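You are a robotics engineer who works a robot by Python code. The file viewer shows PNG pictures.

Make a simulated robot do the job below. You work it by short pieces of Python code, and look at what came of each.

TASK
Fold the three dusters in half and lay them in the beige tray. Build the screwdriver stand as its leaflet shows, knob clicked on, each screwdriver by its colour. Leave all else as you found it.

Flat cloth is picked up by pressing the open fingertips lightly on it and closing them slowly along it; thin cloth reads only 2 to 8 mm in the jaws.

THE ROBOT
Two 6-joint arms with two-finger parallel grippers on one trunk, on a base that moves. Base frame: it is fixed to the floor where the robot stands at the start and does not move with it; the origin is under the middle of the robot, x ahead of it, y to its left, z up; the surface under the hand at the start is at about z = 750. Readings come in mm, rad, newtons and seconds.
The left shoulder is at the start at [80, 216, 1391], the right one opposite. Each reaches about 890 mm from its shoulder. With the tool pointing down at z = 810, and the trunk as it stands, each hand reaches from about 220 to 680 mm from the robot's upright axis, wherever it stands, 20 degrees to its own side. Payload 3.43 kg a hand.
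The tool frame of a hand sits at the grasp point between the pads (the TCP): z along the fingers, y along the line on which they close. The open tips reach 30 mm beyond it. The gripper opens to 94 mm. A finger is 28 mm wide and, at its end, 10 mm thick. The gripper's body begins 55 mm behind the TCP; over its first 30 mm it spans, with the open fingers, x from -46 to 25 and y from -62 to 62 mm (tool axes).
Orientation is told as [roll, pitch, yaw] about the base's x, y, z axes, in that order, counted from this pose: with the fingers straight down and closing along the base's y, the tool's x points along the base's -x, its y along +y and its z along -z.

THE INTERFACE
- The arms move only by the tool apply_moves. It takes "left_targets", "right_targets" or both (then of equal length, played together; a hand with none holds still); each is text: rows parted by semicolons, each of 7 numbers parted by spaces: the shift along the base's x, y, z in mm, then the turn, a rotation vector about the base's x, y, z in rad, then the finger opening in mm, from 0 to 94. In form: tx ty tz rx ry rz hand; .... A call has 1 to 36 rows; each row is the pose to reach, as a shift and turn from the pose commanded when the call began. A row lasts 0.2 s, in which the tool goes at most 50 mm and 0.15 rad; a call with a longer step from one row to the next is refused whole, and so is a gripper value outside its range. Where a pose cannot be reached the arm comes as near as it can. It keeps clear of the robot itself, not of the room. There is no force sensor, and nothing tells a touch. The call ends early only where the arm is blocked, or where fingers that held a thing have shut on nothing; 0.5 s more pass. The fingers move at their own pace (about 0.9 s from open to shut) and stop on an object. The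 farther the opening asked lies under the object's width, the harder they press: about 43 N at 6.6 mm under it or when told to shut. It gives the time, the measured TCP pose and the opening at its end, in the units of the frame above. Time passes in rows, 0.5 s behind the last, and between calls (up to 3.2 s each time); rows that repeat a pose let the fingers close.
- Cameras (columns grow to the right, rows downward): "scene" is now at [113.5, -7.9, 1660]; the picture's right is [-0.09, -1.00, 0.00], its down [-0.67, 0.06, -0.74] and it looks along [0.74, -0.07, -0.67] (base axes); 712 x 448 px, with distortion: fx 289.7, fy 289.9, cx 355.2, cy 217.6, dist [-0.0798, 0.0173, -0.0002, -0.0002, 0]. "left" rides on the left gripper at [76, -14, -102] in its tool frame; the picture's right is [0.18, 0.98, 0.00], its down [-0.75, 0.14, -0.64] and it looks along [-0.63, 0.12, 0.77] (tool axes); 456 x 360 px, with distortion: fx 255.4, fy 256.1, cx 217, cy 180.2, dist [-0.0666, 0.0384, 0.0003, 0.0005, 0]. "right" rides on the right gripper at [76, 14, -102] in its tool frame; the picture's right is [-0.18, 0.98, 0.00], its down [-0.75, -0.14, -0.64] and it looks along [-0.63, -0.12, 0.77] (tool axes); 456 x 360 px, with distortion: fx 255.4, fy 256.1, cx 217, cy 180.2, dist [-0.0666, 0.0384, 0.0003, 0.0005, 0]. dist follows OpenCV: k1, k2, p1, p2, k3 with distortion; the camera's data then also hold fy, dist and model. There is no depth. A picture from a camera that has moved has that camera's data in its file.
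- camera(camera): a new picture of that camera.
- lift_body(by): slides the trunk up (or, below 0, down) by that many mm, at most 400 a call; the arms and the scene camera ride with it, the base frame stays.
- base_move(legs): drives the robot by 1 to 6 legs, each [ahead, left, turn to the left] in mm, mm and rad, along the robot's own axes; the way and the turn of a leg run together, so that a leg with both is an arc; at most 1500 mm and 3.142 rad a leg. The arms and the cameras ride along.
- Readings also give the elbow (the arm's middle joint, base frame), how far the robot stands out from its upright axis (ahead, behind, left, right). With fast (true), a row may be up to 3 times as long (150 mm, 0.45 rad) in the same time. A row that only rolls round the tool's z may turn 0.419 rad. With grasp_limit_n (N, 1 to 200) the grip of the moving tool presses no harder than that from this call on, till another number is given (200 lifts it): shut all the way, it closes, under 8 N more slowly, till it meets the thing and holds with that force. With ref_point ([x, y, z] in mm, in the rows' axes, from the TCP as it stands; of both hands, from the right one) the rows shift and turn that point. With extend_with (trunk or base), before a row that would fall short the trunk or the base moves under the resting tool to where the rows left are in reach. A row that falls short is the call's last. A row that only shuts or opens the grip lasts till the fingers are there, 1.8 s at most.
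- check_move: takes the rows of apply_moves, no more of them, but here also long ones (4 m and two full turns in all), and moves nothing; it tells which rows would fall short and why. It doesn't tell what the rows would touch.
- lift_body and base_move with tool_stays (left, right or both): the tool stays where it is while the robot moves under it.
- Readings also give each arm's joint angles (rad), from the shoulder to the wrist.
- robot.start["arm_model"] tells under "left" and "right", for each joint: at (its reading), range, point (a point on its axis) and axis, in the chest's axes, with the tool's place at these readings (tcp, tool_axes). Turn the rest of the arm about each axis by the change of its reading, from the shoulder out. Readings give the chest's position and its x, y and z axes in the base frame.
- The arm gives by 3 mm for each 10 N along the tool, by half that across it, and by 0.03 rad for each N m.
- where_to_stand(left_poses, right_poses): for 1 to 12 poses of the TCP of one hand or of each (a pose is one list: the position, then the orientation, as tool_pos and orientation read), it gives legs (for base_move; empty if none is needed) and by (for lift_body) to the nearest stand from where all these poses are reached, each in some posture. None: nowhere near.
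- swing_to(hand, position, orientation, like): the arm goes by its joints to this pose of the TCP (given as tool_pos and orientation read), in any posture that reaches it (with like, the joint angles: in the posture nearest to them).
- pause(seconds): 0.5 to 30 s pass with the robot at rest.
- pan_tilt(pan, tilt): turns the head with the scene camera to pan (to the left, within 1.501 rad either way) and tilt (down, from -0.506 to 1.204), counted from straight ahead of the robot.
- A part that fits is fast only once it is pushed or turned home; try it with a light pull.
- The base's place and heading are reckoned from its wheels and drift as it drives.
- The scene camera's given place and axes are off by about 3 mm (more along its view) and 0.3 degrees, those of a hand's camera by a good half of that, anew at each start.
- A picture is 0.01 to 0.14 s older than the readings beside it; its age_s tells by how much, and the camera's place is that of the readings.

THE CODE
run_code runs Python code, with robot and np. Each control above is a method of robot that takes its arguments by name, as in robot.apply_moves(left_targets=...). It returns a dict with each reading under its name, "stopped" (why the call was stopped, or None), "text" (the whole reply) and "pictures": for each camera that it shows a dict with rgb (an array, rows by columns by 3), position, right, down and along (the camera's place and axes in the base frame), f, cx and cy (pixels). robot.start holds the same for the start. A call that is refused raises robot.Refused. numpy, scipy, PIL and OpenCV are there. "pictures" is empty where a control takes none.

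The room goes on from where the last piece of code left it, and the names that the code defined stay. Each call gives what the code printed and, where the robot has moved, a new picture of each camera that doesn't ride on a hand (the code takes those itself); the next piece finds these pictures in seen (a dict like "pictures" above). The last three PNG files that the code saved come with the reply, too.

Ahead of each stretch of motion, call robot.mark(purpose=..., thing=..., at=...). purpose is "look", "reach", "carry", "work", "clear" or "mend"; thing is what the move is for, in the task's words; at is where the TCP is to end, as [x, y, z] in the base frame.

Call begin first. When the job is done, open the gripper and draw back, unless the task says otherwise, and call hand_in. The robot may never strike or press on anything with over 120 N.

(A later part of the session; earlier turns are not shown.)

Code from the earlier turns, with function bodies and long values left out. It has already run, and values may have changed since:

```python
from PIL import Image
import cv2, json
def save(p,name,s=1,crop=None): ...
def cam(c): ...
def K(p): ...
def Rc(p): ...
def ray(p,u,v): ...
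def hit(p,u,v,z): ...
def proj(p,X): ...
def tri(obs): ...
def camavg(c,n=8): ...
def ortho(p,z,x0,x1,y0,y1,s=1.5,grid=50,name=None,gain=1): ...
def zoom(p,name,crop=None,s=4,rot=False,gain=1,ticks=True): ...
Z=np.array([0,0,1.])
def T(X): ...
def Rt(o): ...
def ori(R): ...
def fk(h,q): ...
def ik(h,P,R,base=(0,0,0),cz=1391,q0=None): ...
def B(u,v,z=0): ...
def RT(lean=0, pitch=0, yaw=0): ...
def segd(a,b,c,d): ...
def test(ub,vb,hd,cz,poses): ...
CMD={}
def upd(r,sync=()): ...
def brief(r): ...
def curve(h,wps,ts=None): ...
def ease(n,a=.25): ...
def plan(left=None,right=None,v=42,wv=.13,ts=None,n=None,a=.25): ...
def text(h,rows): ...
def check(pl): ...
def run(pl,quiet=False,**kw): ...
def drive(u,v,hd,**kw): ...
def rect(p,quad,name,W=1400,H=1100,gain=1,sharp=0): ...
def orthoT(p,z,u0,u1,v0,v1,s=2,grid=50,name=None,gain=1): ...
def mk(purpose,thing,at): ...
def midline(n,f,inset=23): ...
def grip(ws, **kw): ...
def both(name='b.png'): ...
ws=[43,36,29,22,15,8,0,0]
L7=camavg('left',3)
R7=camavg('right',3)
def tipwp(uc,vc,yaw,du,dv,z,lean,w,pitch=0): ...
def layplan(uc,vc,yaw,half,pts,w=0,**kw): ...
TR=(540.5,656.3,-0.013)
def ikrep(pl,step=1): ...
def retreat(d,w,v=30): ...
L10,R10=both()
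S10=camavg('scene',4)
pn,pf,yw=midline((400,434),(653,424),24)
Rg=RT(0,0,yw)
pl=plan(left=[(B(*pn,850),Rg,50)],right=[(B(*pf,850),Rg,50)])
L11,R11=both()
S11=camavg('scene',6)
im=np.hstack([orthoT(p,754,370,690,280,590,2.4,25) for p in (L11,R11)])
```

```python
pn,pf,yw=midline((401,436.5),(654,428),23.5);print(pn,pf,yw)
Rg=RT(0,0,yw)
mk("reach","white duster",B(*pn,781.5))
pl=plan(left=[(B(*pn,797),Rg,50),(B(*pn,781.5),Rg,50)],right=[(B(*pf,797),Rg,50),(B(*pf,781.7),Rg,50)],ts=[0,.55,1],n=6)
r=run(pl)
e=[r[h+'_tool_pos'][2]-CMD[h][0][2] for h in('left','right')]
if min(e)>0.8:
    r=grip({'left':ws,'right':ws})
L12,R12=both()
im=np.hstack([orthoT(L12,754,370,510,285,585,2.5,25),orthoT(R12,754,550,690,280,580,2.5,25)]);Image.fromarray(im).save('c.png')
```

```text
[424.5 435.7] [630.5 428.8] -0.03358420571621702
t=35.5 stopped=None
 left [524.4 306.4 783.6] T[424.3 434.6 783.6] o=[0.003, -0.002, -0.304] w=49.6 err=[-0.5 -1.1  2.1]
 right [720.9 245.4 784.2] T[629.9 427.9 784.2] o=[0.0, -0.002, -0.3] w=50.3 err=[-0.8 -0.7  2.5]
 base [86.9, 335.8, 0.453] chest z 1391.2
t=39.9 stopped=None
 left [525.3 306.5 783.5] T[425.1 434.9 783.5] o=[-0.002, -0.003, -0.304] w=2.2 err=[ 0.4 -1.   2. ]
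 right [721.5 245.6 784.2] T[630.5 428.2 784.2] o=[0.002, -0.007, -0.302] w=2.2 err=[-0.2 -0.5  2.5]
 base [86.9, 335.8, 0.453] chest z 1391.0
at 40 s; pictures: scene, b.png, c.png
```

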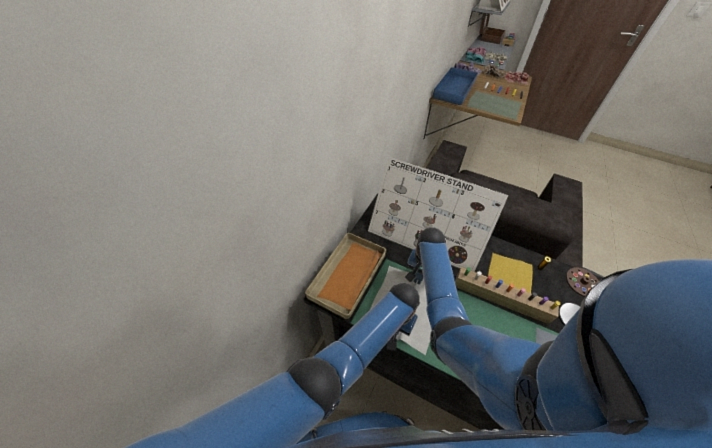

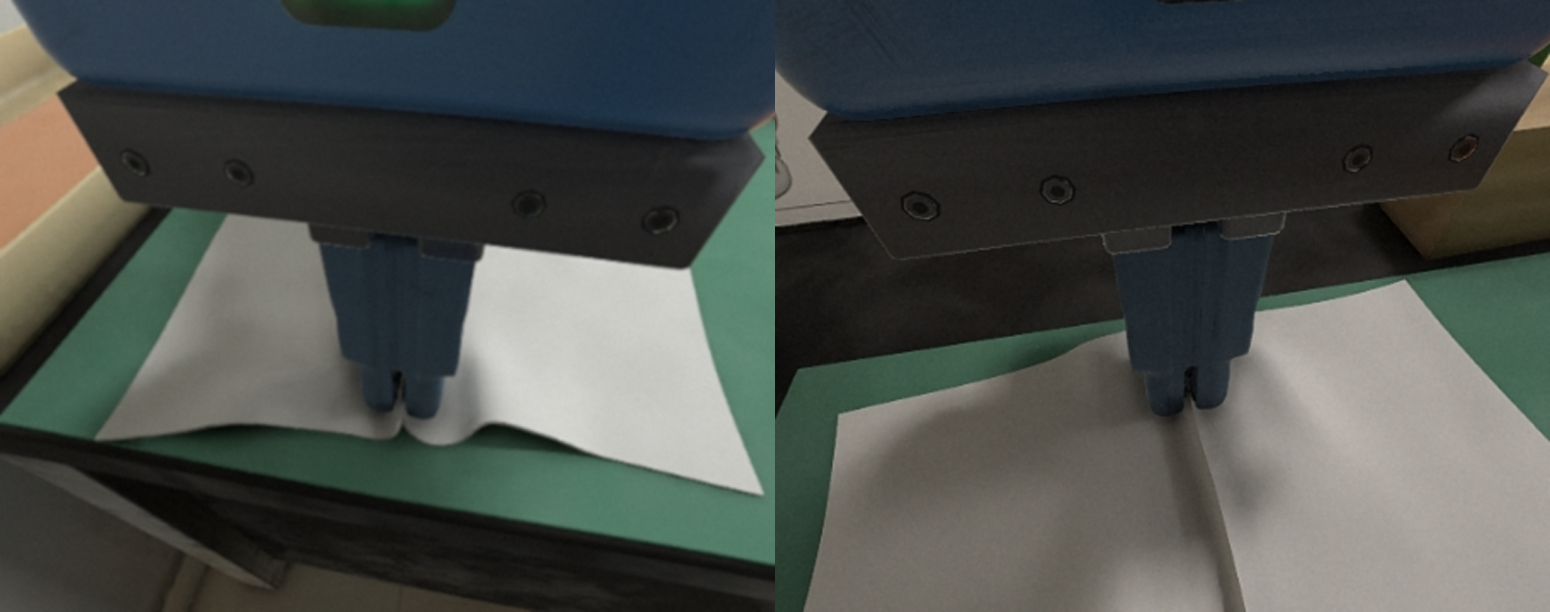

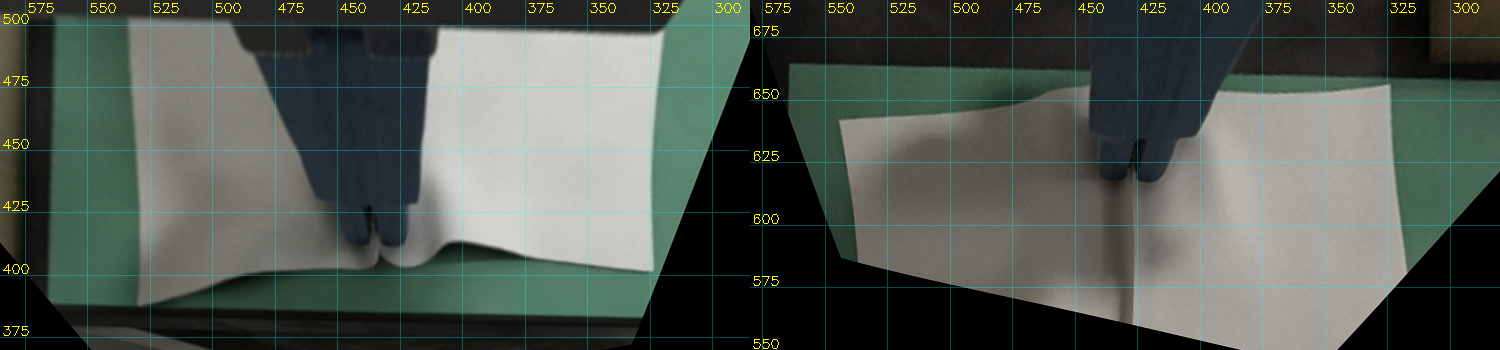

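```python
pn=np.array([425.,426.]);pf=np.array([630.,434.5]);Rg=RT(0,0,0.04)
mk("mend","white duster",B(*pn,790))
r=grip({'left':[10],'right':[10]},quiet=True)
pl=plan(left=[(CMD['left'][0]+Z*7,None,14),(B(*pn,790),Rg,42)],right=[(CMD['right'][0]+Z*7,None,14),(B(*pf,790),Rg,36)],ts=[0,.35,1],n=5,a=0)
r=run(pl)
L13,R13=both()
im=np.hstack([orthoT(L13,754,370,510,285,585,2.5,25),orthoT(R13,754,550,690,280,580,2.5,25)]);Image.fromarray(im).save('c.png')
```

```text
t=42.6 stopped=None
 left [522.4 298.2 790.5] T[424.6 426.1 790.5] o=[0.0, -0.003, -0.243] w=41.8 err=[-0.4  0.2  0.5]
 right [722.3 251.2 790.8] T[629.8 433.8 790.8] o=[-0.003, -0.003, -0.232] w=36.3 err=[-0.4 -0.6  0.8]
 base [86.9, 335.8, 0.453] chest z 1391.0
at 43 s; pictures: scene, b.png, c.png
```

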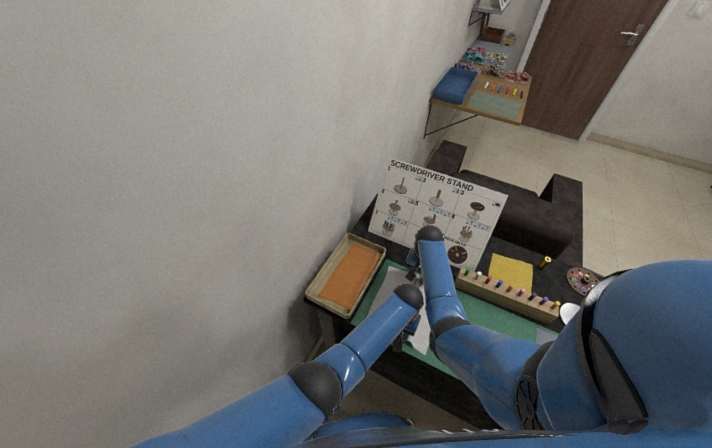

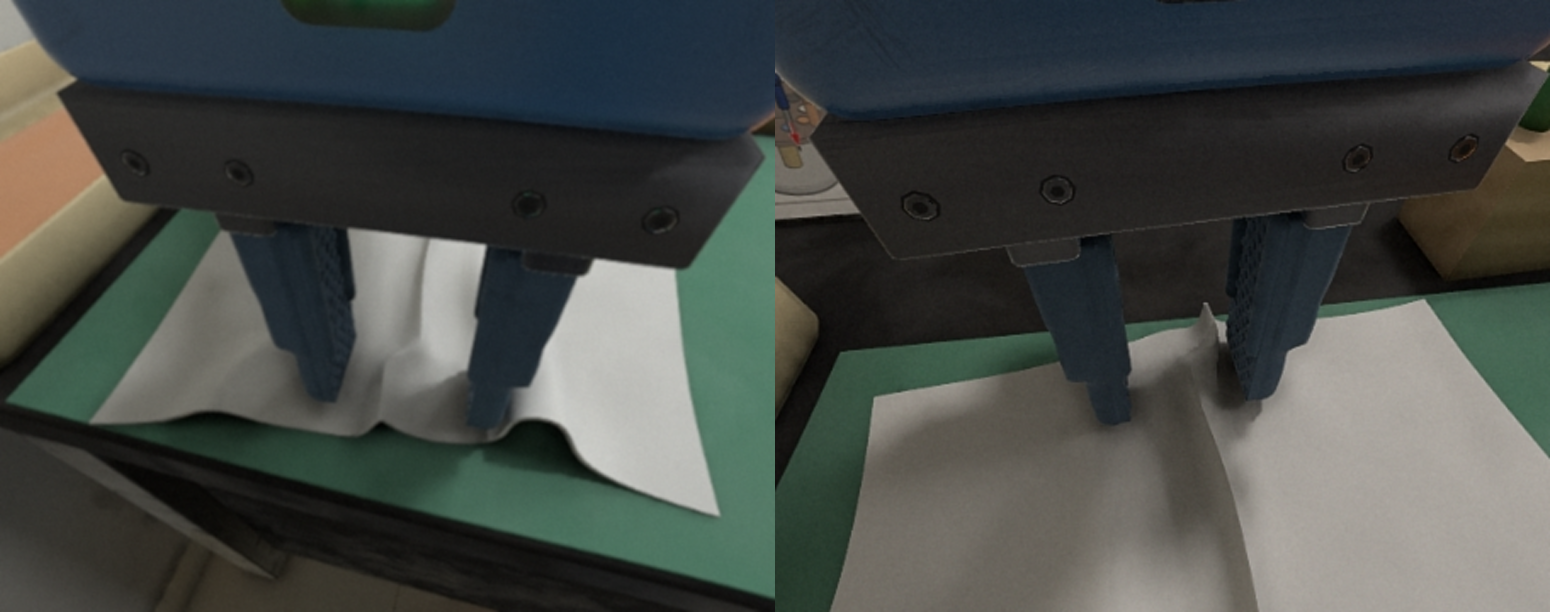

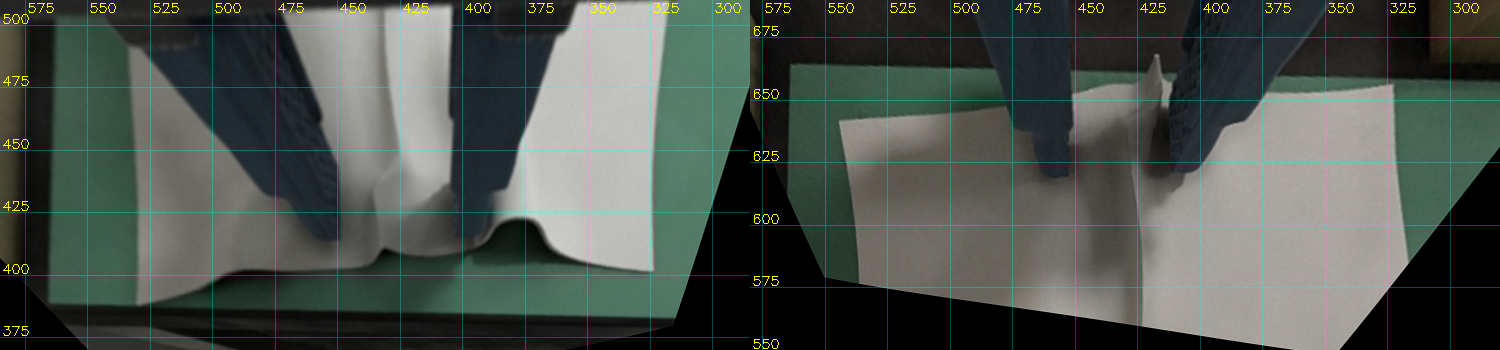

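```python
L13=camavg('left',6);R13=camavg('right',6)
def rotz(p,name,crop,s,gain=1):
    # upright view with ticks in true pixel coordinates
    a,b,c,d=crop;z=zoom(p,None,crop,s,rot=True,gain=gain);st=10 if s>=5 else 20
    for u in range((a//st+1)*st,c,st):
        x=int((c-u-.5)*s);cv2.line(z,(x,0),(x,8),(255,255,0),1);cv2.putText(z,str(u),(x-12,20),0,.4,(255,255,0),1)
    for v in range((b//st+1)*st,d,st):
        y=int((d-v-.5)*s);cv2.line(z,(0,y),(8,y),(255,255,0),1);cv2.putText(z,str(v),(10,y+4),0,.4,(255,255,0),1)
    if name: Image.fromarray(z).save(name)
    return z
rotz(L13,'a.png',(20,40,420,230),3.8)
rotz(R13,'b.png',(60,0,410,230),4,1.4)
def hem(p,u0,u1,vmax=150):
    im=p['rgb'].astype(float);g=(im[...,0]>0.88*im[...,1])&(im[...,0]>75)
    out=[]
    for u in range(u0,u1):
        c=g[:vmax,u];idx=[v for v in range(30,vmax-3) if c[v:v+3].all()]
        if idx: out.append((u,idx[0]-.5))
    return np.array(out)
h0=hem(L11,50,381);E0=np.array([T(hit(L11,u,v,754)) for u,v in h0]);print(E0[::20])
h1=hem(L13,33,401);print(h1[::15].tolist())
```

```text
[[394.  310.9 754. ]
 [392.8 324.5 754. ]
 [394.8 337.7 754. ]
 [397.  351.3 754. ]
 [398.5 365.3 754. ]
 [400.1 379.5 754. ]
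 [400.3 394.  754. ]
 [399.7 408.6 754. ]
 [399.8 423.4 754. ]
 [399.9 438.3 754. ]
 [400.6 453.7 754. ]
 [401.9 469.5 754. ]
 [403.3 485.8 754. ]
 [403.1 502.  754. ]
 [403.  518.5 754. ]
 [370.  519.2 754. ]
 [375.2 537.3 754. ]]
[[33.0, 55.5], [48.0, 59.5], [63.0, 64.5], [78.0, 69.5], [93.0, 75.5], [108.0, 83.5], [123.0, 104.5], [138.0, 112.5], [153.0, 110.5], [185.0, 99.5], [200.0, 100.5], [215.0, 104.5], [230.0, 112.5], [245.0, 103.5], [260.0, 104.5], [275.0, 106.5], [290.0, 109.5], [305.0, 112.5], [320.0, 32.5], [335.0, 117.5], [350.0, 50.5], [365.0, 57.5], [380.0, 69.5], [395.0, 75.5]]
at 43 s; pictures: a.png, b.png
```

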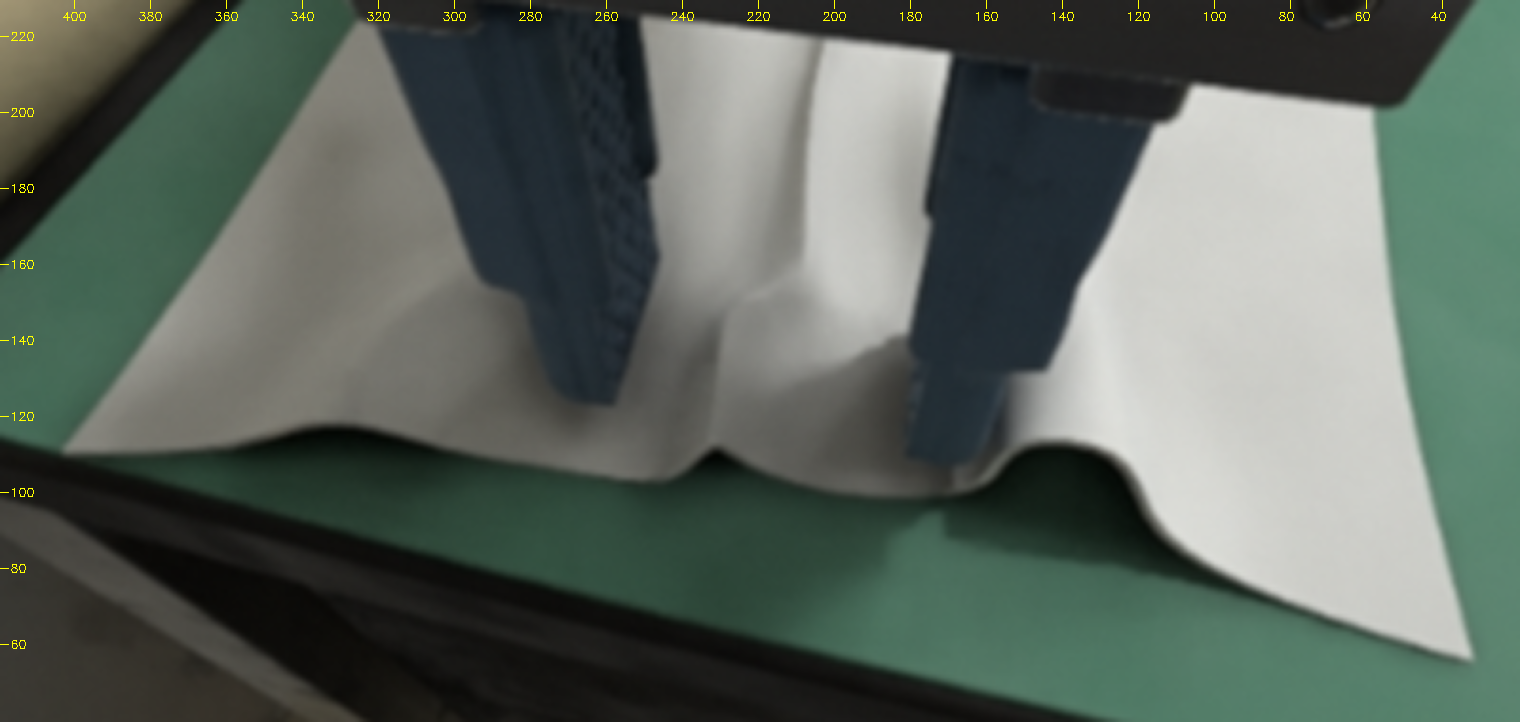

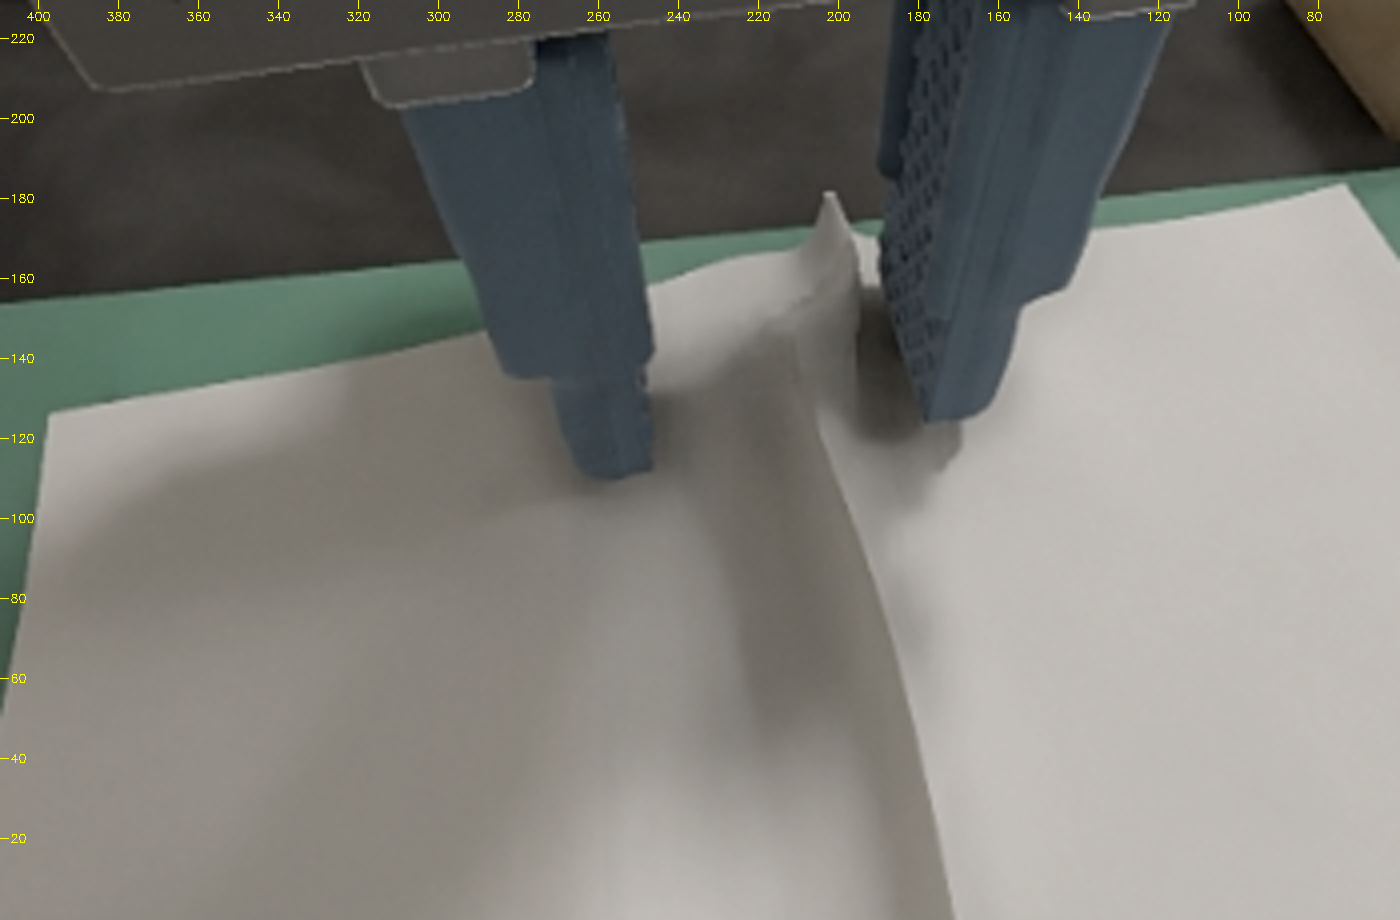

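```python
pts=np.array([(62,454),(150,452),(230,445),(290,430),(335,425),(400,437),(480,455),(570,470),(650,481),(680,477),(716,448),(760,470),(830,490),(900,497),(970,492),(995,475),(1020,448),(1060,442),(1105,450),(1130,475),(1150,515),(1200,563),(1280,597),(1380,633),(1473,660)],float)
uv=np.c_[419.5-pts[:,0]/3.8,229.5-pts[:,1]/3.8]
cA=T(hit(L13,*uv[0],754));cB=T(hit(L13,*uv[-1],754));print(cA,cB)
wav=lambda s:np.interp(s,[0,20,42,58,75,106,137,166,181,209,236,250],[0,4,7,7.5,8,6,6,7,7.5,5,1.5,0])
o=T(np.array(L13['position']))
for k in (1,.8,.6):
    s=np.linspace(0,250,len(uv))
    for it in range(8):
        X=[]
        for (a,b),si in zip(uv,s):
            d=T(ray(L13,a,b));n=np.array([1,-(cB[0]-cA[0])/(cB[1]-cA[1]),0]);t=((cA-o)@n+k*wav(si))/(d@n);X.append(o+t*d)
        X=np.array(X);s=np.r_[0,np.cumsum(np.linalg.norm(np.diff(X,axis=0),axis=1))];tot=s[-1];s=s*250/tot
    print(k,tot);print(np.c_[X[:,1:],s].T)
```

```text
[387.6 530.1 754. ] [401.5 323.6 754. ]
1 245.78404146124473
[[530.1 517.3 504.3 493.2 485.  475.6 464.3 450.3 438.  433.3 427.8 422.2 412.8 403.5 395.  392.8 391.2 387.1 381.6 377.2 372.2 362.5 350.5 336.2
  323.6]
 [754.  753.2 755.2 760.4 763.6 762.1 759.  759.6 761.9 765.7 776.8 772.  768.6 768.8 772.5 778.  785.6 788.  787.  781.8 773.1 762.8 758.7 755.4
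  754. ]
 [  0.   13.5  27.3  40.   48.9  58.7  70.7  84.9  97.6 103.8 116.4 124.  134.2 143.6 153.2 159.2 167.1 172.  177.6 184.6 194.8 209.2 222.1 237.1
  250. ]]
0.8 246.44725021954807
[[530.1 516.4 502.7 491.4 483.1 473.8 462.7 449.2 437.3 432.8 427.4 421.9 412.7 403.7 395.3 393.2 391.7 387.7 382.4 378.  373.1 363.3 351.2 336.5
  323.6]
 [754.  754.4 757.5 763.2 766.9 765.6 762.8 763.4 765.1 768.7 779.5 774.7 771.4 771.8 775.5 781.  788.4 790.8 790.  784.5 775.7 765.  760.2 756.1
  754. ]
 [  0.   14.2  28.7  41.8  51.   60.6  72.3  86.   98.2 104.  116.3 123.7 133.5 142.7 152.1 158.  165.7 170.5 176.  183.1 193.4 208.  221.2 236.7
  250. ]]
0.6 247.44576055905512
[[530.1 515.4 501.1 489.3 481.1 472.  461.2 448.  436.6 432.2 427.  421.6 412.7 403.8 395.7 393.6 392.2 388.3 383.2 378.9 373.9 364.2 351.9 336.9
  323.6]
 [754.  755.7 759.9 766.5 770.3 769.1 766.6 767.1 768.4 771.6 782.1 777.4 774.2 774.7 778.5 783.9 791.2 793.7 792.9 787.3 778.4 767.4 761.8 756.9
  754. ]
 [  0.   15.1  30.4  44.2  53.3  62.6  73.9  87.2  98.9 104.4 116.2 123.4 133.  142.  151.1 156.9 164.5 169.1 174.4 181.5 191.8 206.6 220.3 236.2
  250. ]]
at 43 s; pictures: none, as the robot has not moved
```

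```python
pn=np.array([427.,421.]);pf=np.array([630.,434.5]);Rg=RT(0,0,0.06)
mk("mend","white duster",B(*pn,782))
pl=plan(left=[(B(*pn,789),Rg,42),(B(*pn,782),Rg,42)],right=[(B(*pf,789),Rg,36),(B(*pf,782.4),Rg,36)],ts=[0,.5,1],n=3,a=0)
r=run(pl)
r=grip({'left':[35,28,21,14,7,0],'right':[30,24,18,12,6,0]})
L14,R14=both()
im=np.hstack([orthoT(L14,754,370,510,285,585,2.5,25),orthoT(R14,754,550,690,280,580,2.5,25)]);Image.fromarray(im).save('c.png')
```

```text
t=43.3 stopped=None
 left [522.6 298.2 790.4] T[424.7 426.2 790.4] o=[0.0, -0.003, -0.243] w=41.8 err=[-0.8  5.6  8.4]
 right [722.5 251.  789.4] T[630.  433.7 789.4] o=[-0.003, -0.002, -0.213] w=36.3 err=[-0.2 -0.8  7. ]
 base [86.9, 335.8, 0.453] chest z 1391.0
t=51.2 stopped=None
 left [523.1 297.8 790.8] T[425.3 425.9 790.8] o=[0.0, -0.003, -0.234] w=1.9 err=[-0.3  5.2  8.8]
 right [723.  250.8 790.5] T[630.5 433.6 790.5] o=[-0.003, 0.0, -0.213] w=2.6 err=[ 0.3 -1.   8.1]
 base [86.9, 335.8, 0.453] chest z 1391.0
at 51 s; pictures: scene, b.png, c.png
```

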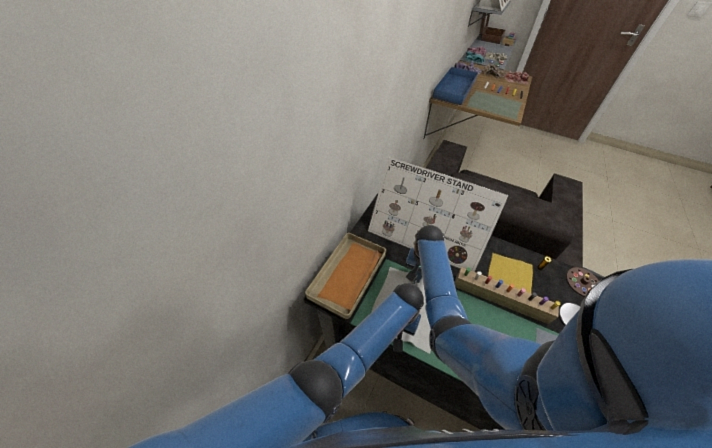

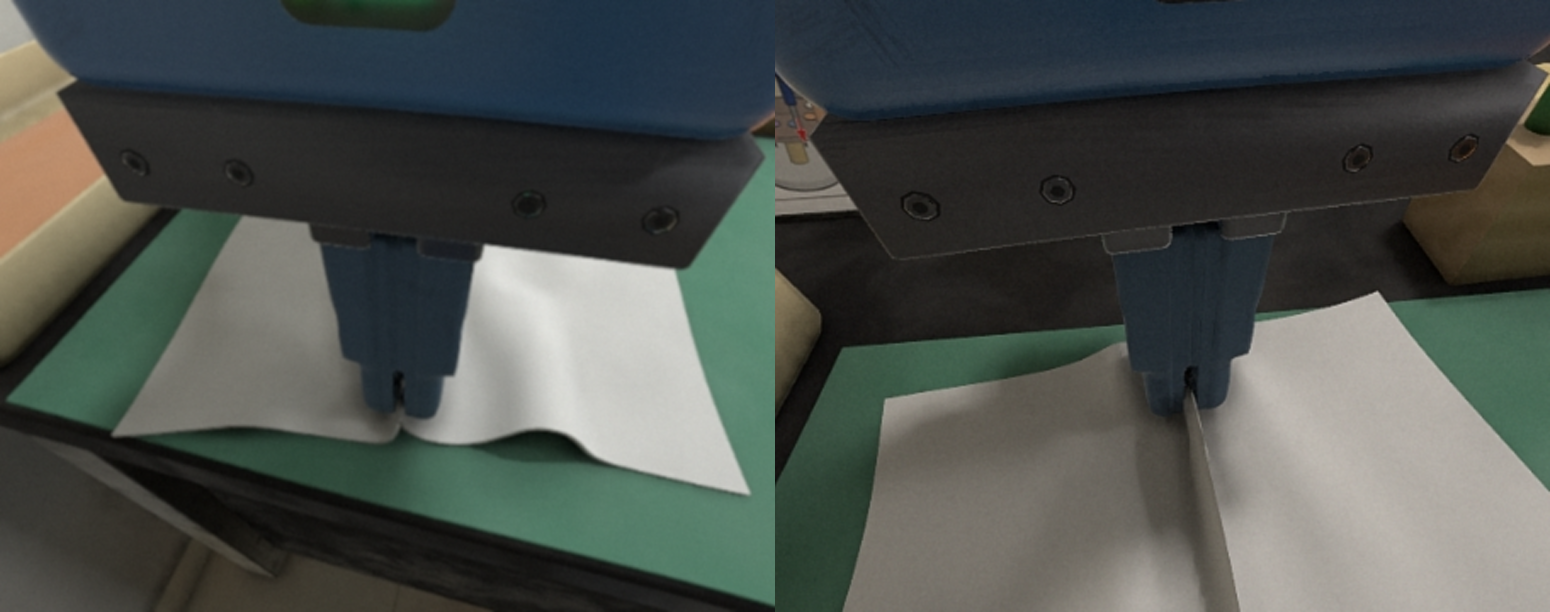

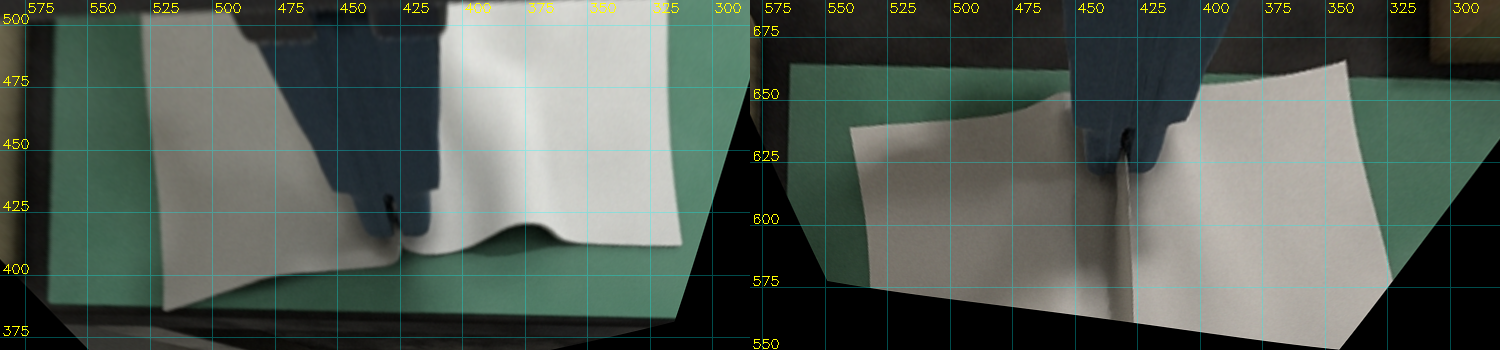

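```python
print(r['text'])
upd(r,('left','right'))
pl=plan(left=[(B(427,421,782),Rg,0)],right=[(B(630,434.5,782.4),Rg,0)],n=2);check(pl)
def run(pl,quiet=False,**kw):
    n=len(next(iter(pl.values())))
    for i in range(0,n,36):
        r=robot.apply_moves(**{h+'_targets':text(h,rows[i:i+36]) for h,rows in pl.items()},**kw)
        extra=[l for l in r['text'].split('\n') if not l.startswith(('clock','left_','right_','trunk travel','robot x','stands out','chest ','head pan'))]
        if extra: print('NOTE:',extra)
        if r['stopped'] or any('short' in l for l in extra):
            print('STOPPED',r['stopped'])
            for h,rows in pl.items(): CMD[h]=rows[i:i+36][-1]
            print(brief(r));upd(r,tuple(pl));raise RuntimeError('move ended early')
        for h,rows in pl.items(): CMD[h]=rows[i:i+36][-1]
        upd(r)
    if not quiet: print(brief(r))
    return r
```

```text
clock: 51.2
left_tool_pos: [523.1, 297.8, 790.8]
left_orientation: [0.0, -0.003, -0.234]
left_gripper_width: 1.9
left_joint angles: [-0.984, 0.59, 0.0, 0.73, -0.002, -1.318, 0.297]
left_elbow: [265.0, 449.0, 1111.0]
right_tool_pos: [723.0, 250.8, 790.5]
right_orientation: [-0.003, 0.0, -0.213]
right_gripper_width: 2.6
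right_joint angles: [0.302, 0.361, 0.0, 1.108, -0.003, -1.468, 0.368]
right_elbow: [415.0, 204.0, 1065.0]
left joints allow a turn about the tool's z of: [3.142, -2.618]
right joints allow a turn about the tool's z of: [2.618, -3.316]
trunk travel left (down, up): [-723.0, 117.0]
robot x, y, heading: [86.9, 335.8, 0.453]
stands out: [580.0, 410.0, 380.0, 410.0]
chest position: [87.5, 337.5, 1391.0]
chest axes: [[0.8985, 0.4391, 0.0], [-0.4391, 0.8985, 0.0], [0.0, 0.0, 1.0]]
head pan, tilt: [-0.25, 0.852]
2 rows: every row is in reach
at 51 s; pictures: scene
```

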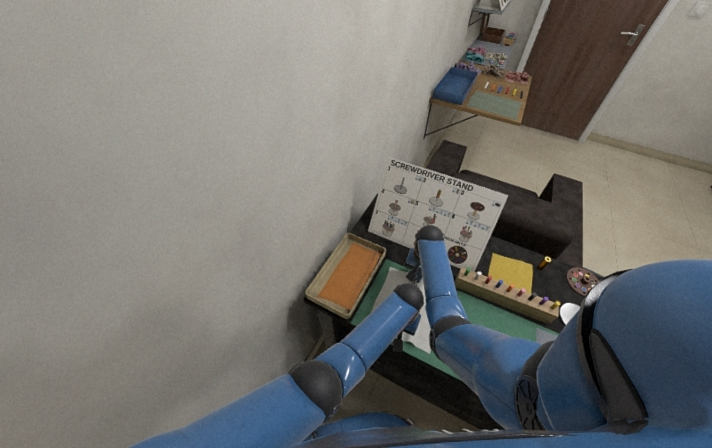

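```python
Rg=RT(0,0,0.06)
check(plan(left=[(B(427,421,789),Rg,42),(B(427,421,782),Rg,42)],right=[(B(630,434.5,789),Rg,36),(B(630,434.5,782.4),Rg,36)],ts=[0,.5,1],n=3,a=0))
Rg=RT(0,0,0.13)
check(plan(left=[(B(427,413,789),Rg,42),(B(427,413,782),Rg,42)],right=[(B(628,441.5,789),Rg,26),(B(628,441.5,782.4),Rg,26)],ts=[0,.5,1],n=4,a=0))
```

```text
3 rows: every row is in reach
4 rows: every row is in reach
at 51 s; pictures: scene
```

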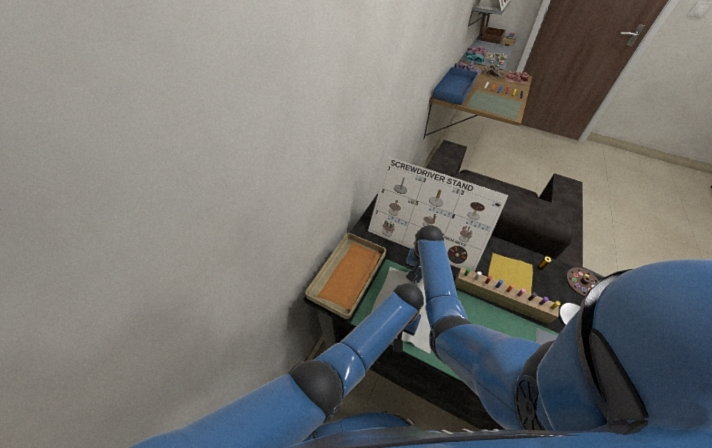

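```python
mk("mend","white duster",CMD['left'][0])
r=drive(-5,240,0.453,tool_stays='both')
print(r['text'][:300])
L15,R15=both()
im=np.hstack([orthoT(L15,754,370,510,285,585,2.5,25),orthoT(R15,754,550,690,280,580,2.5,25)]);Image.fromarray(im).save('c.png')
```

```text
t=51.8 stopped=None
 left [523.  298.7 790.7] T[425.  426.8 790.7] o=[0.0, -0.003, -0.234] w=1.9 err=[0. 0. 0.]
 right [722.9 250.8 790.4] T[630.4 433.6 790.4] o=[-0.003, 0.0, -0.213] w=2.6 err=[0. 0. 0.]
 base [86.9, 335.8, 0.453] chest z 1391.0 [ -5.3 346.8   0. ]
clock: 51.8
left_tool_pos: [523.0, 298.7, 790.7]
left_orientation: [0.0, -0.003, -0.234]
left_gripper_width: 1.9
left_joint angles: [-0.983, 0.586, 0.0, 0.735, 0.0, -1.319, 0.295]
left_elbow: [264.0, 450.0, 1110.0]
right_tool_pos: [722.9, 250.8, 790.4]
right_orientation: [-0.003, 0.0, -0.213]
right_
at 52 s; pictures: scene, b.png, c.png
```

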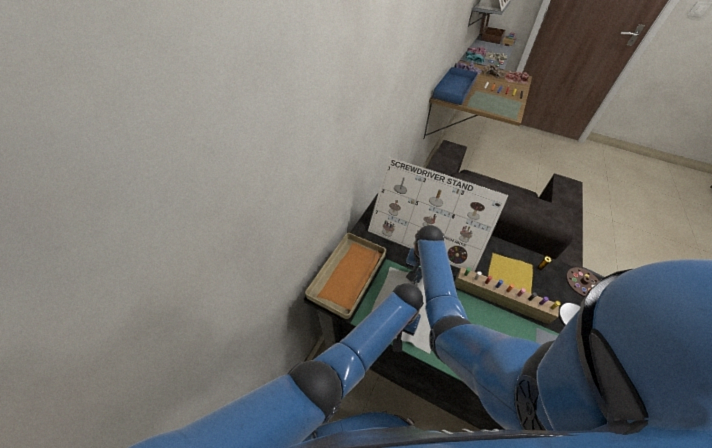

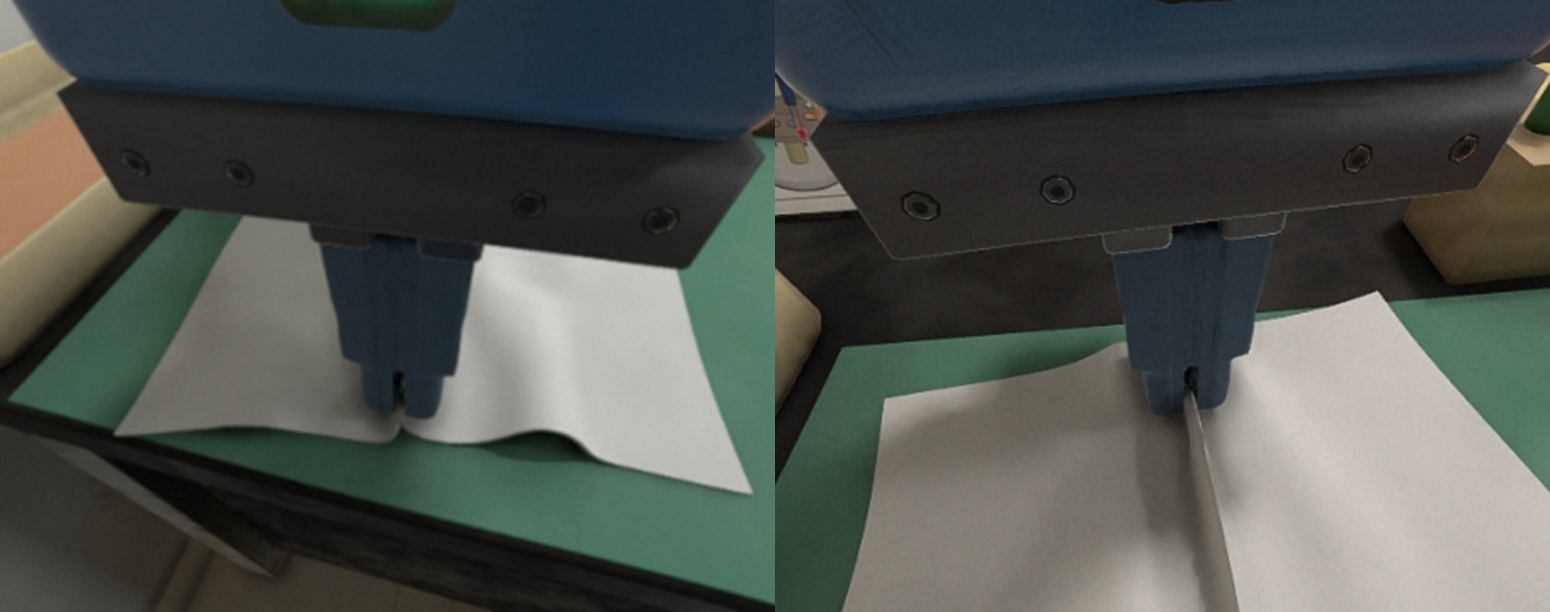

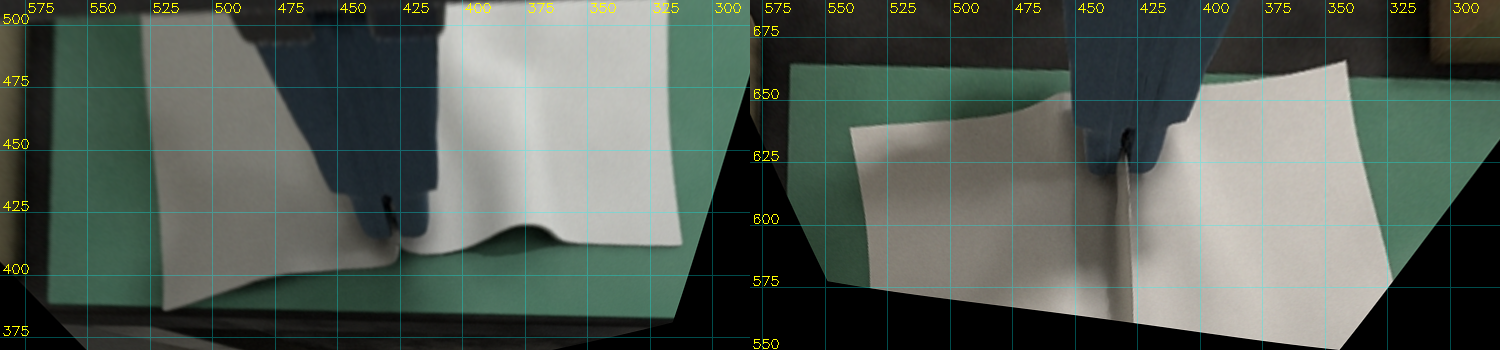

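```python
print(r['text']);print([k for k in r])
```

```text
clock: 51.8
left_tool_pos: [523.0, 298.7, 790.7]
left_orientation: [0.0, -0.003, -0.234]
left_gripper_width: 1.9
left_joint angles: [-0.983, 0.586, 0.0, 0.735, 0.0, -1.319, 0.295]
left_elbow: [264.0, 450.0, 1110.0]
right_tool_pos: [722.9, 250.8, 790.4]
right_orientation: [-0.003, 0.0, -0.213]
right_gripper_width: 2.6
right_joint angles: [0.302, 0.36, 0.0, 1.108, -0.003, -1.468, 0.367]
right_elbow: [414.0, 204.0, 1065.0]
trunk travel left (down, up): [-723.0, 117.0]
robot x, y, heading: [86.9, 335.8, 0.453]
stands out: [580.0, 410.0, 380.0, 410.0]
chest position: [87.5, 337.5, 1391.0]
chest axes: [[0.8985, 0.4391, 0.0], [-0.4391, 0.8985, 0.0], [0.0, 0.0, 1.0]]
head pan, tilt: [-0.25, 0.852]
cut short: leg 1
['stopped', 'text', 'clock', 'left_tool_pos', 'left_orientation', 'left_gripper_width', 'left_joint angles', 'left_elbow', 'right_tool_pos', 'right_orientation', 'right_gripper_width', 'right_joint angles', 'right_elbow', 'trunk travel left (down, up)', 'robot x, y, heading', 'stands out', 'chest position', 'chest axes', 'head pan, tilt', 'cut short', 'pictures']
at 52 s; pictures: none, as the robot has not moved
```

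```python
Rg=RT(0,0,-0.03)
mk("mend","white duster",B(425,440,791))
r=run(plan(left=[(B(425,440,791),Rg,0)],right=[(B(630,428,790.5),Rg,0)],n=3,a=0))
r=drive(-5,245,0.453,tool_stays='both');print(r.get('cut short'))
L15,R15=both()
im=np.hstack([orthoT(L15,754,370,510,285,585,2.5,25),orthoT(R15,754,550,690,280,580,2.5,25)]);Image.fromarray(im).save('c.png')
```

```text
NOTE: ["left joints allow a turn about the tool's z of: [3.142, -2.793]", "right joints allow a turn about the tool's z of: [2.443, -3.316]"]
t=52.8 stopped=None
 left [526.2 311.8 790.9] T[424.6 440.2 790.9] o=[-0.004, -0.005, -0.298] w=1.9 err=[-0.3  0.3 -0.1]
 right [721.2 246.  792. ] T[630.1 428.5 792. ] o=[0.0, -0.002, -0.3] w=2.6 err=[0.2 0.5 1.5]
 base [86.9, 335.8, 0.453] chest z 1391.0
t=55.6 stopped=None
 left [527.3 311.6 791.2] T[425.7 440.3 791.2] o=[-0.004, -0.005, -0.298] w=1.9 err=[0. 0. 0.]
 right [722.6 245.7 792.3] T[631.5 428.6 792.3] o=[0.0, -0.002, -0.299] w=2.6 err=[0. 0. 0.]
 base [63.4, 239.4, 0.457] chest z 1391.0 [ -2.4 247.6   0. ]
None
at 56 s; pictures: scene, b.png, c.png
```

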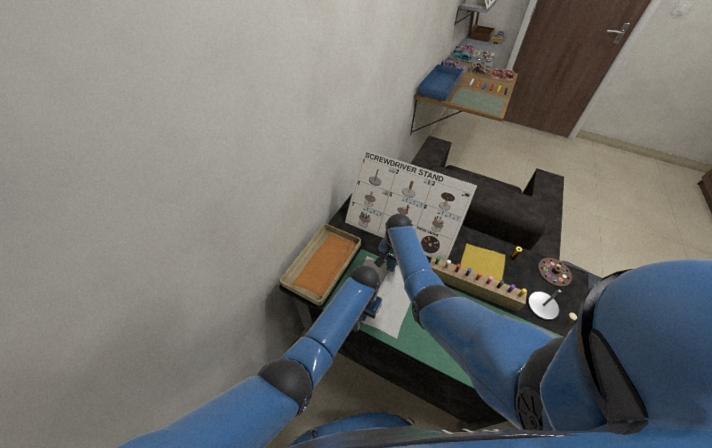

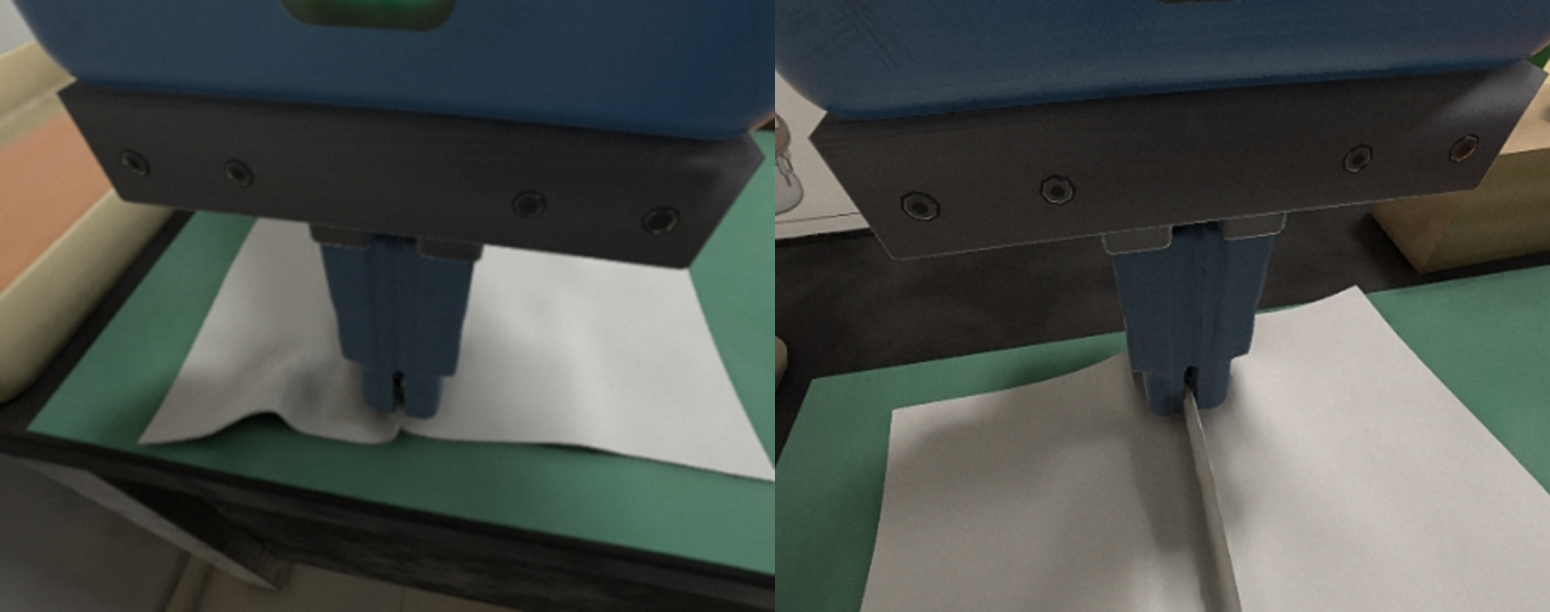

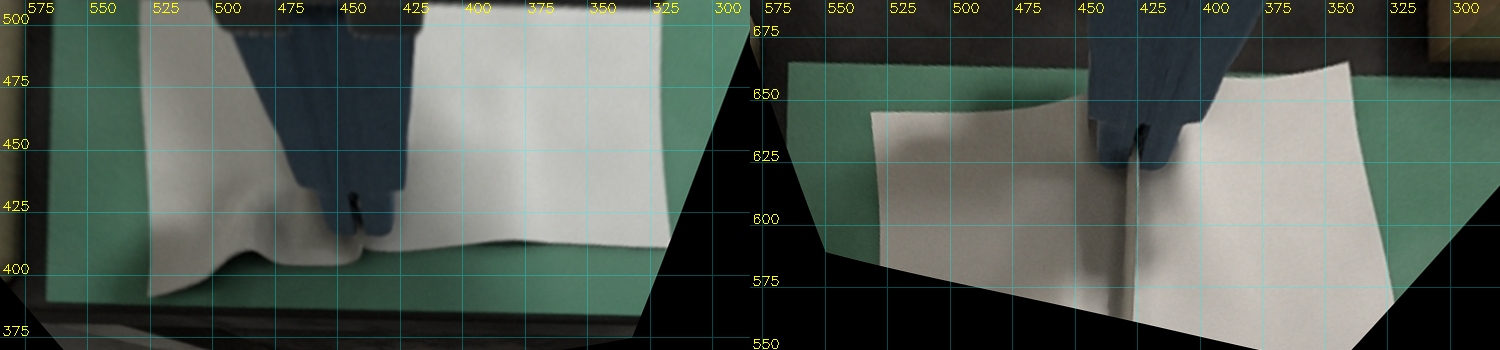

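```python
def pinpose(piv,side,lean,yaw,w):
    # piv: point under the pinning finger (5 mm outside its inner face); side=+1: the finger on the left
    R=RT(lean,0,yaw);return (piv-side*(w/2+5)*R[:,1]-30*R[:,2],R,w)
pvL=B(426,441.3+5,752.0);pvR=B(631,427.3-5,752.6);yw=0.05
mk("mend","white duster",B(426,426,782))
def step(l,rr): return {'left':[l],'right':[rr]}
rowsL=[];rowsR=[]
for f in (.5,1):
    rowsL.append((pinpose(pvL+Z*4*(1-f)*2*.8,1,-.1*f,yw*f-.03*(1-f),2)[0],RT(-.1*f,0,yw*f-.03*(1-f)),0))
    rowsR.append((pinpose(pvR+Z*4*(1-f)*2*.8,-1,.1*f,yw*f-.03*(1-f),2.6)[0],RT(.1*f,0,yw*f-.03*(1-f)),0))
for wl,wr in ((7,6),(13,9),(19,12),(25,15),(30,17),(30,17)):
    rowsL.append(pinpose(pvL,1,-.1,yw,wl));rowsR.append(pinpose(pvR,-1,.1,yw,wr))
rowsL+= [pinpose(pvL,1,-.05,yw,30),pinpose(pvL,1,0,yw,30)];rowsR+=[pinpose(pvR,-1,.05,yw,17),pinpose(pvR,-1,0,yw,17)]
pl={'left':rowsL,'right':rowsR};check(pl)
r=run(pl)
L16,R16=both()
im=np.hstack([orthoT(L16,754,370,510,285,585,2.5,25),orthoT(R16,754,550,690,280,580,2.5,25)]);Image.fromarray(im).save('c.png')
```

```text
10 rows: every row is in reach
NOTE: ["left joints allow a turn about the tool's z of: [3.142, -2.793]", "right joints allow a turn about the tool's z of: [2.443, -3.491]"]
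t=58.1 stopped=None
 left [524.6 298.3 783.6] T[426.6 426.8 783.6] o=[0.005, -0.004, -0.22] w=30.0 err=[-0.2  0.6  1.6]
 right [723.8 253.2 784.4] T[630.7 436.2 784.4] o=[0.005, -0.004, -0.218] w=17.0 err=[0.4 0.3 1.8]
 base [63.3, 239.3, 0.457] chest z 1391.0
at 58 s; pictures: scene, b.png, c.png
```

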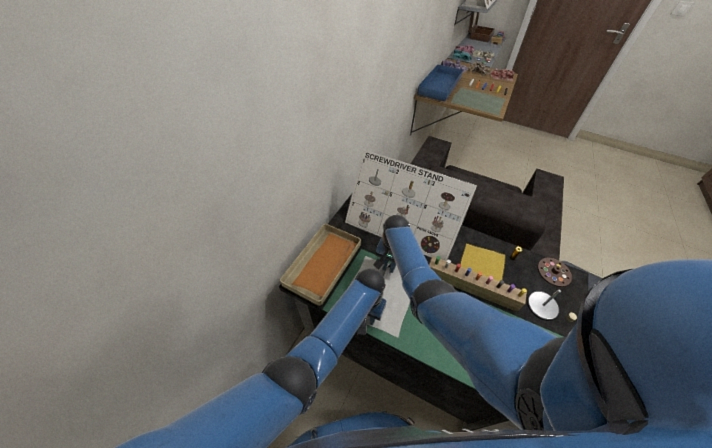

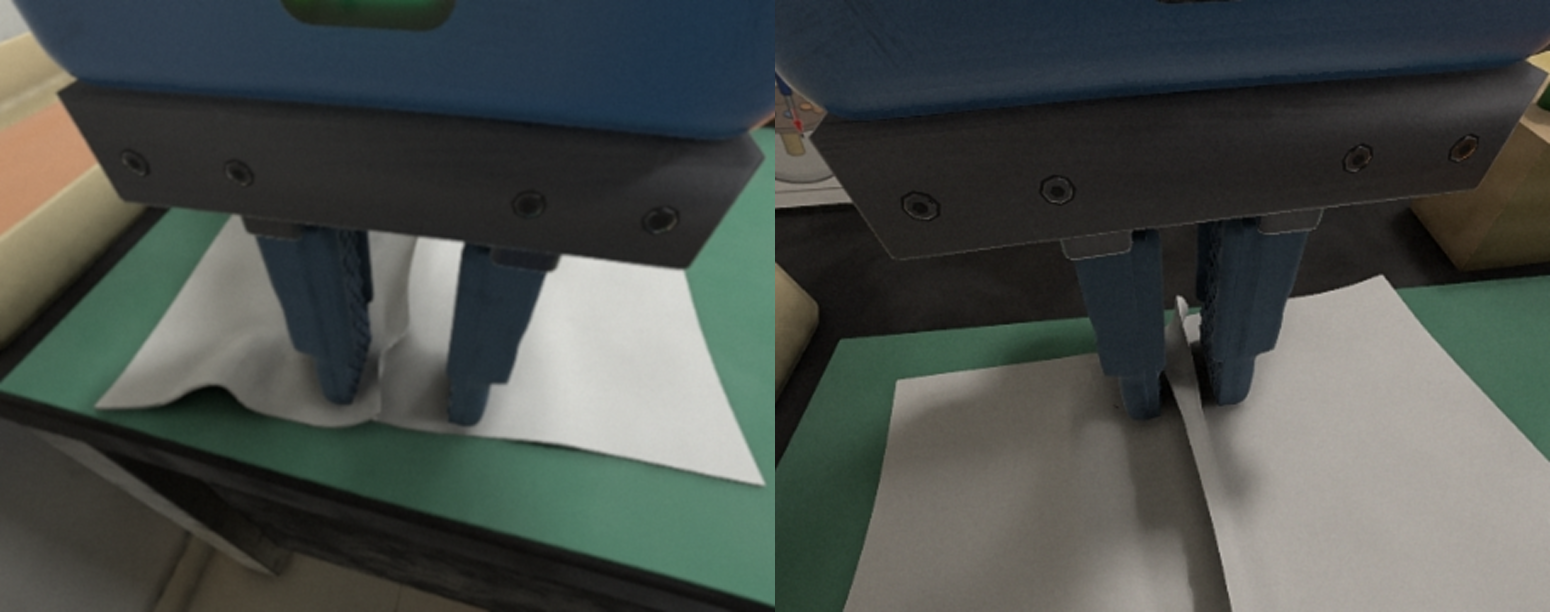

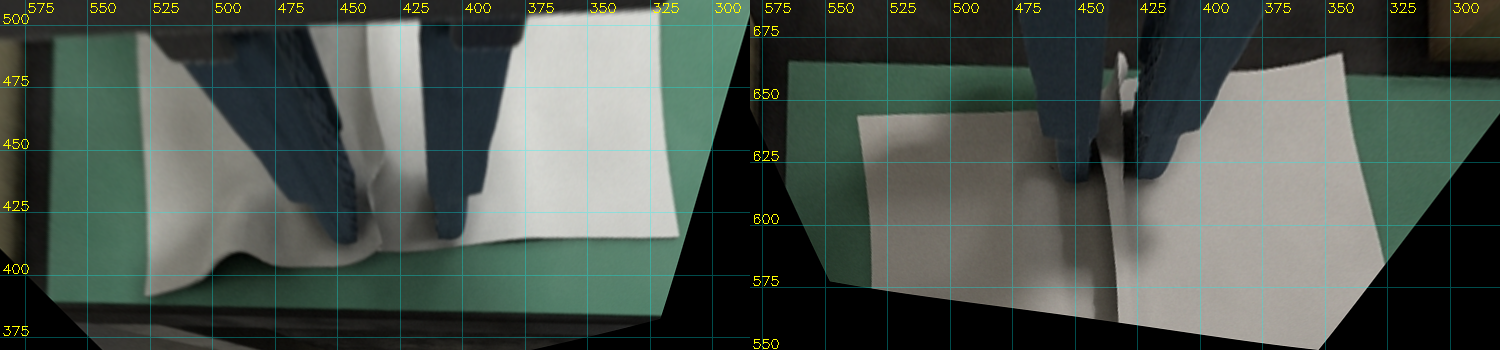

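```python
def run(pl,quiet=False,**kw):
    n=len(next(iter(pl.values())))
    for i in range(0,n,36):
        r=robot.apply_moves(**{h+'_targets':text(h,rows[i:i+36]) for h,rows in pl.items()},**kw)
        extra=[l for l in r['text'].split('\n') if not l.startswith(('clock','left_','right_','trunk travel','robot x','stands out','chest ','head pan','left joints','right joints'))]
        if extra: print('NOTE:',extra)
        if r['stopped'] or any('short' in l for l in extra):
            print('STOPPED',r['stopped'])
            for h,rows in pl.items(): CMD[h]=rows[i:i+36][-1]
            print(brief(r));upd(r,tuple(pl));raise RuntimeError('move ended early')
        for h,rows in pl.items(): CMD[h]=rows[i:i+36][-1]
        upd(r)
    if not quiet: print(brief(r))
    return r
r=grip({'left':[23,15,7,0],'right':[13,9,4,0]})
L17,R17=both()
im=np.hstack([orthoT(L17,754,370,510,285,585,2.5,25),orthoT(R17,754,550,690,280,580,2.5,25)]);Image.fromarray(im).save('c.png')
```

```text
t=64.8 stopped=None
 left [525.  296.6 783.7] T[427.5 425.3 783.7] o=[-0.003, -0.004, -0.216] w=3.3 err=[ 0.2 -1.1  1.7]
 right [723.7 253.  784.3] T[630.6 436.  784.3] o=[0.002, -0.005, -0.218] w=6.7 err=[0.3 0.1 1.7]
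 base [63.3, 239.3, 0.457] chest z 1391.0
at 65 s; pictures: scene, b.png, c.png
```

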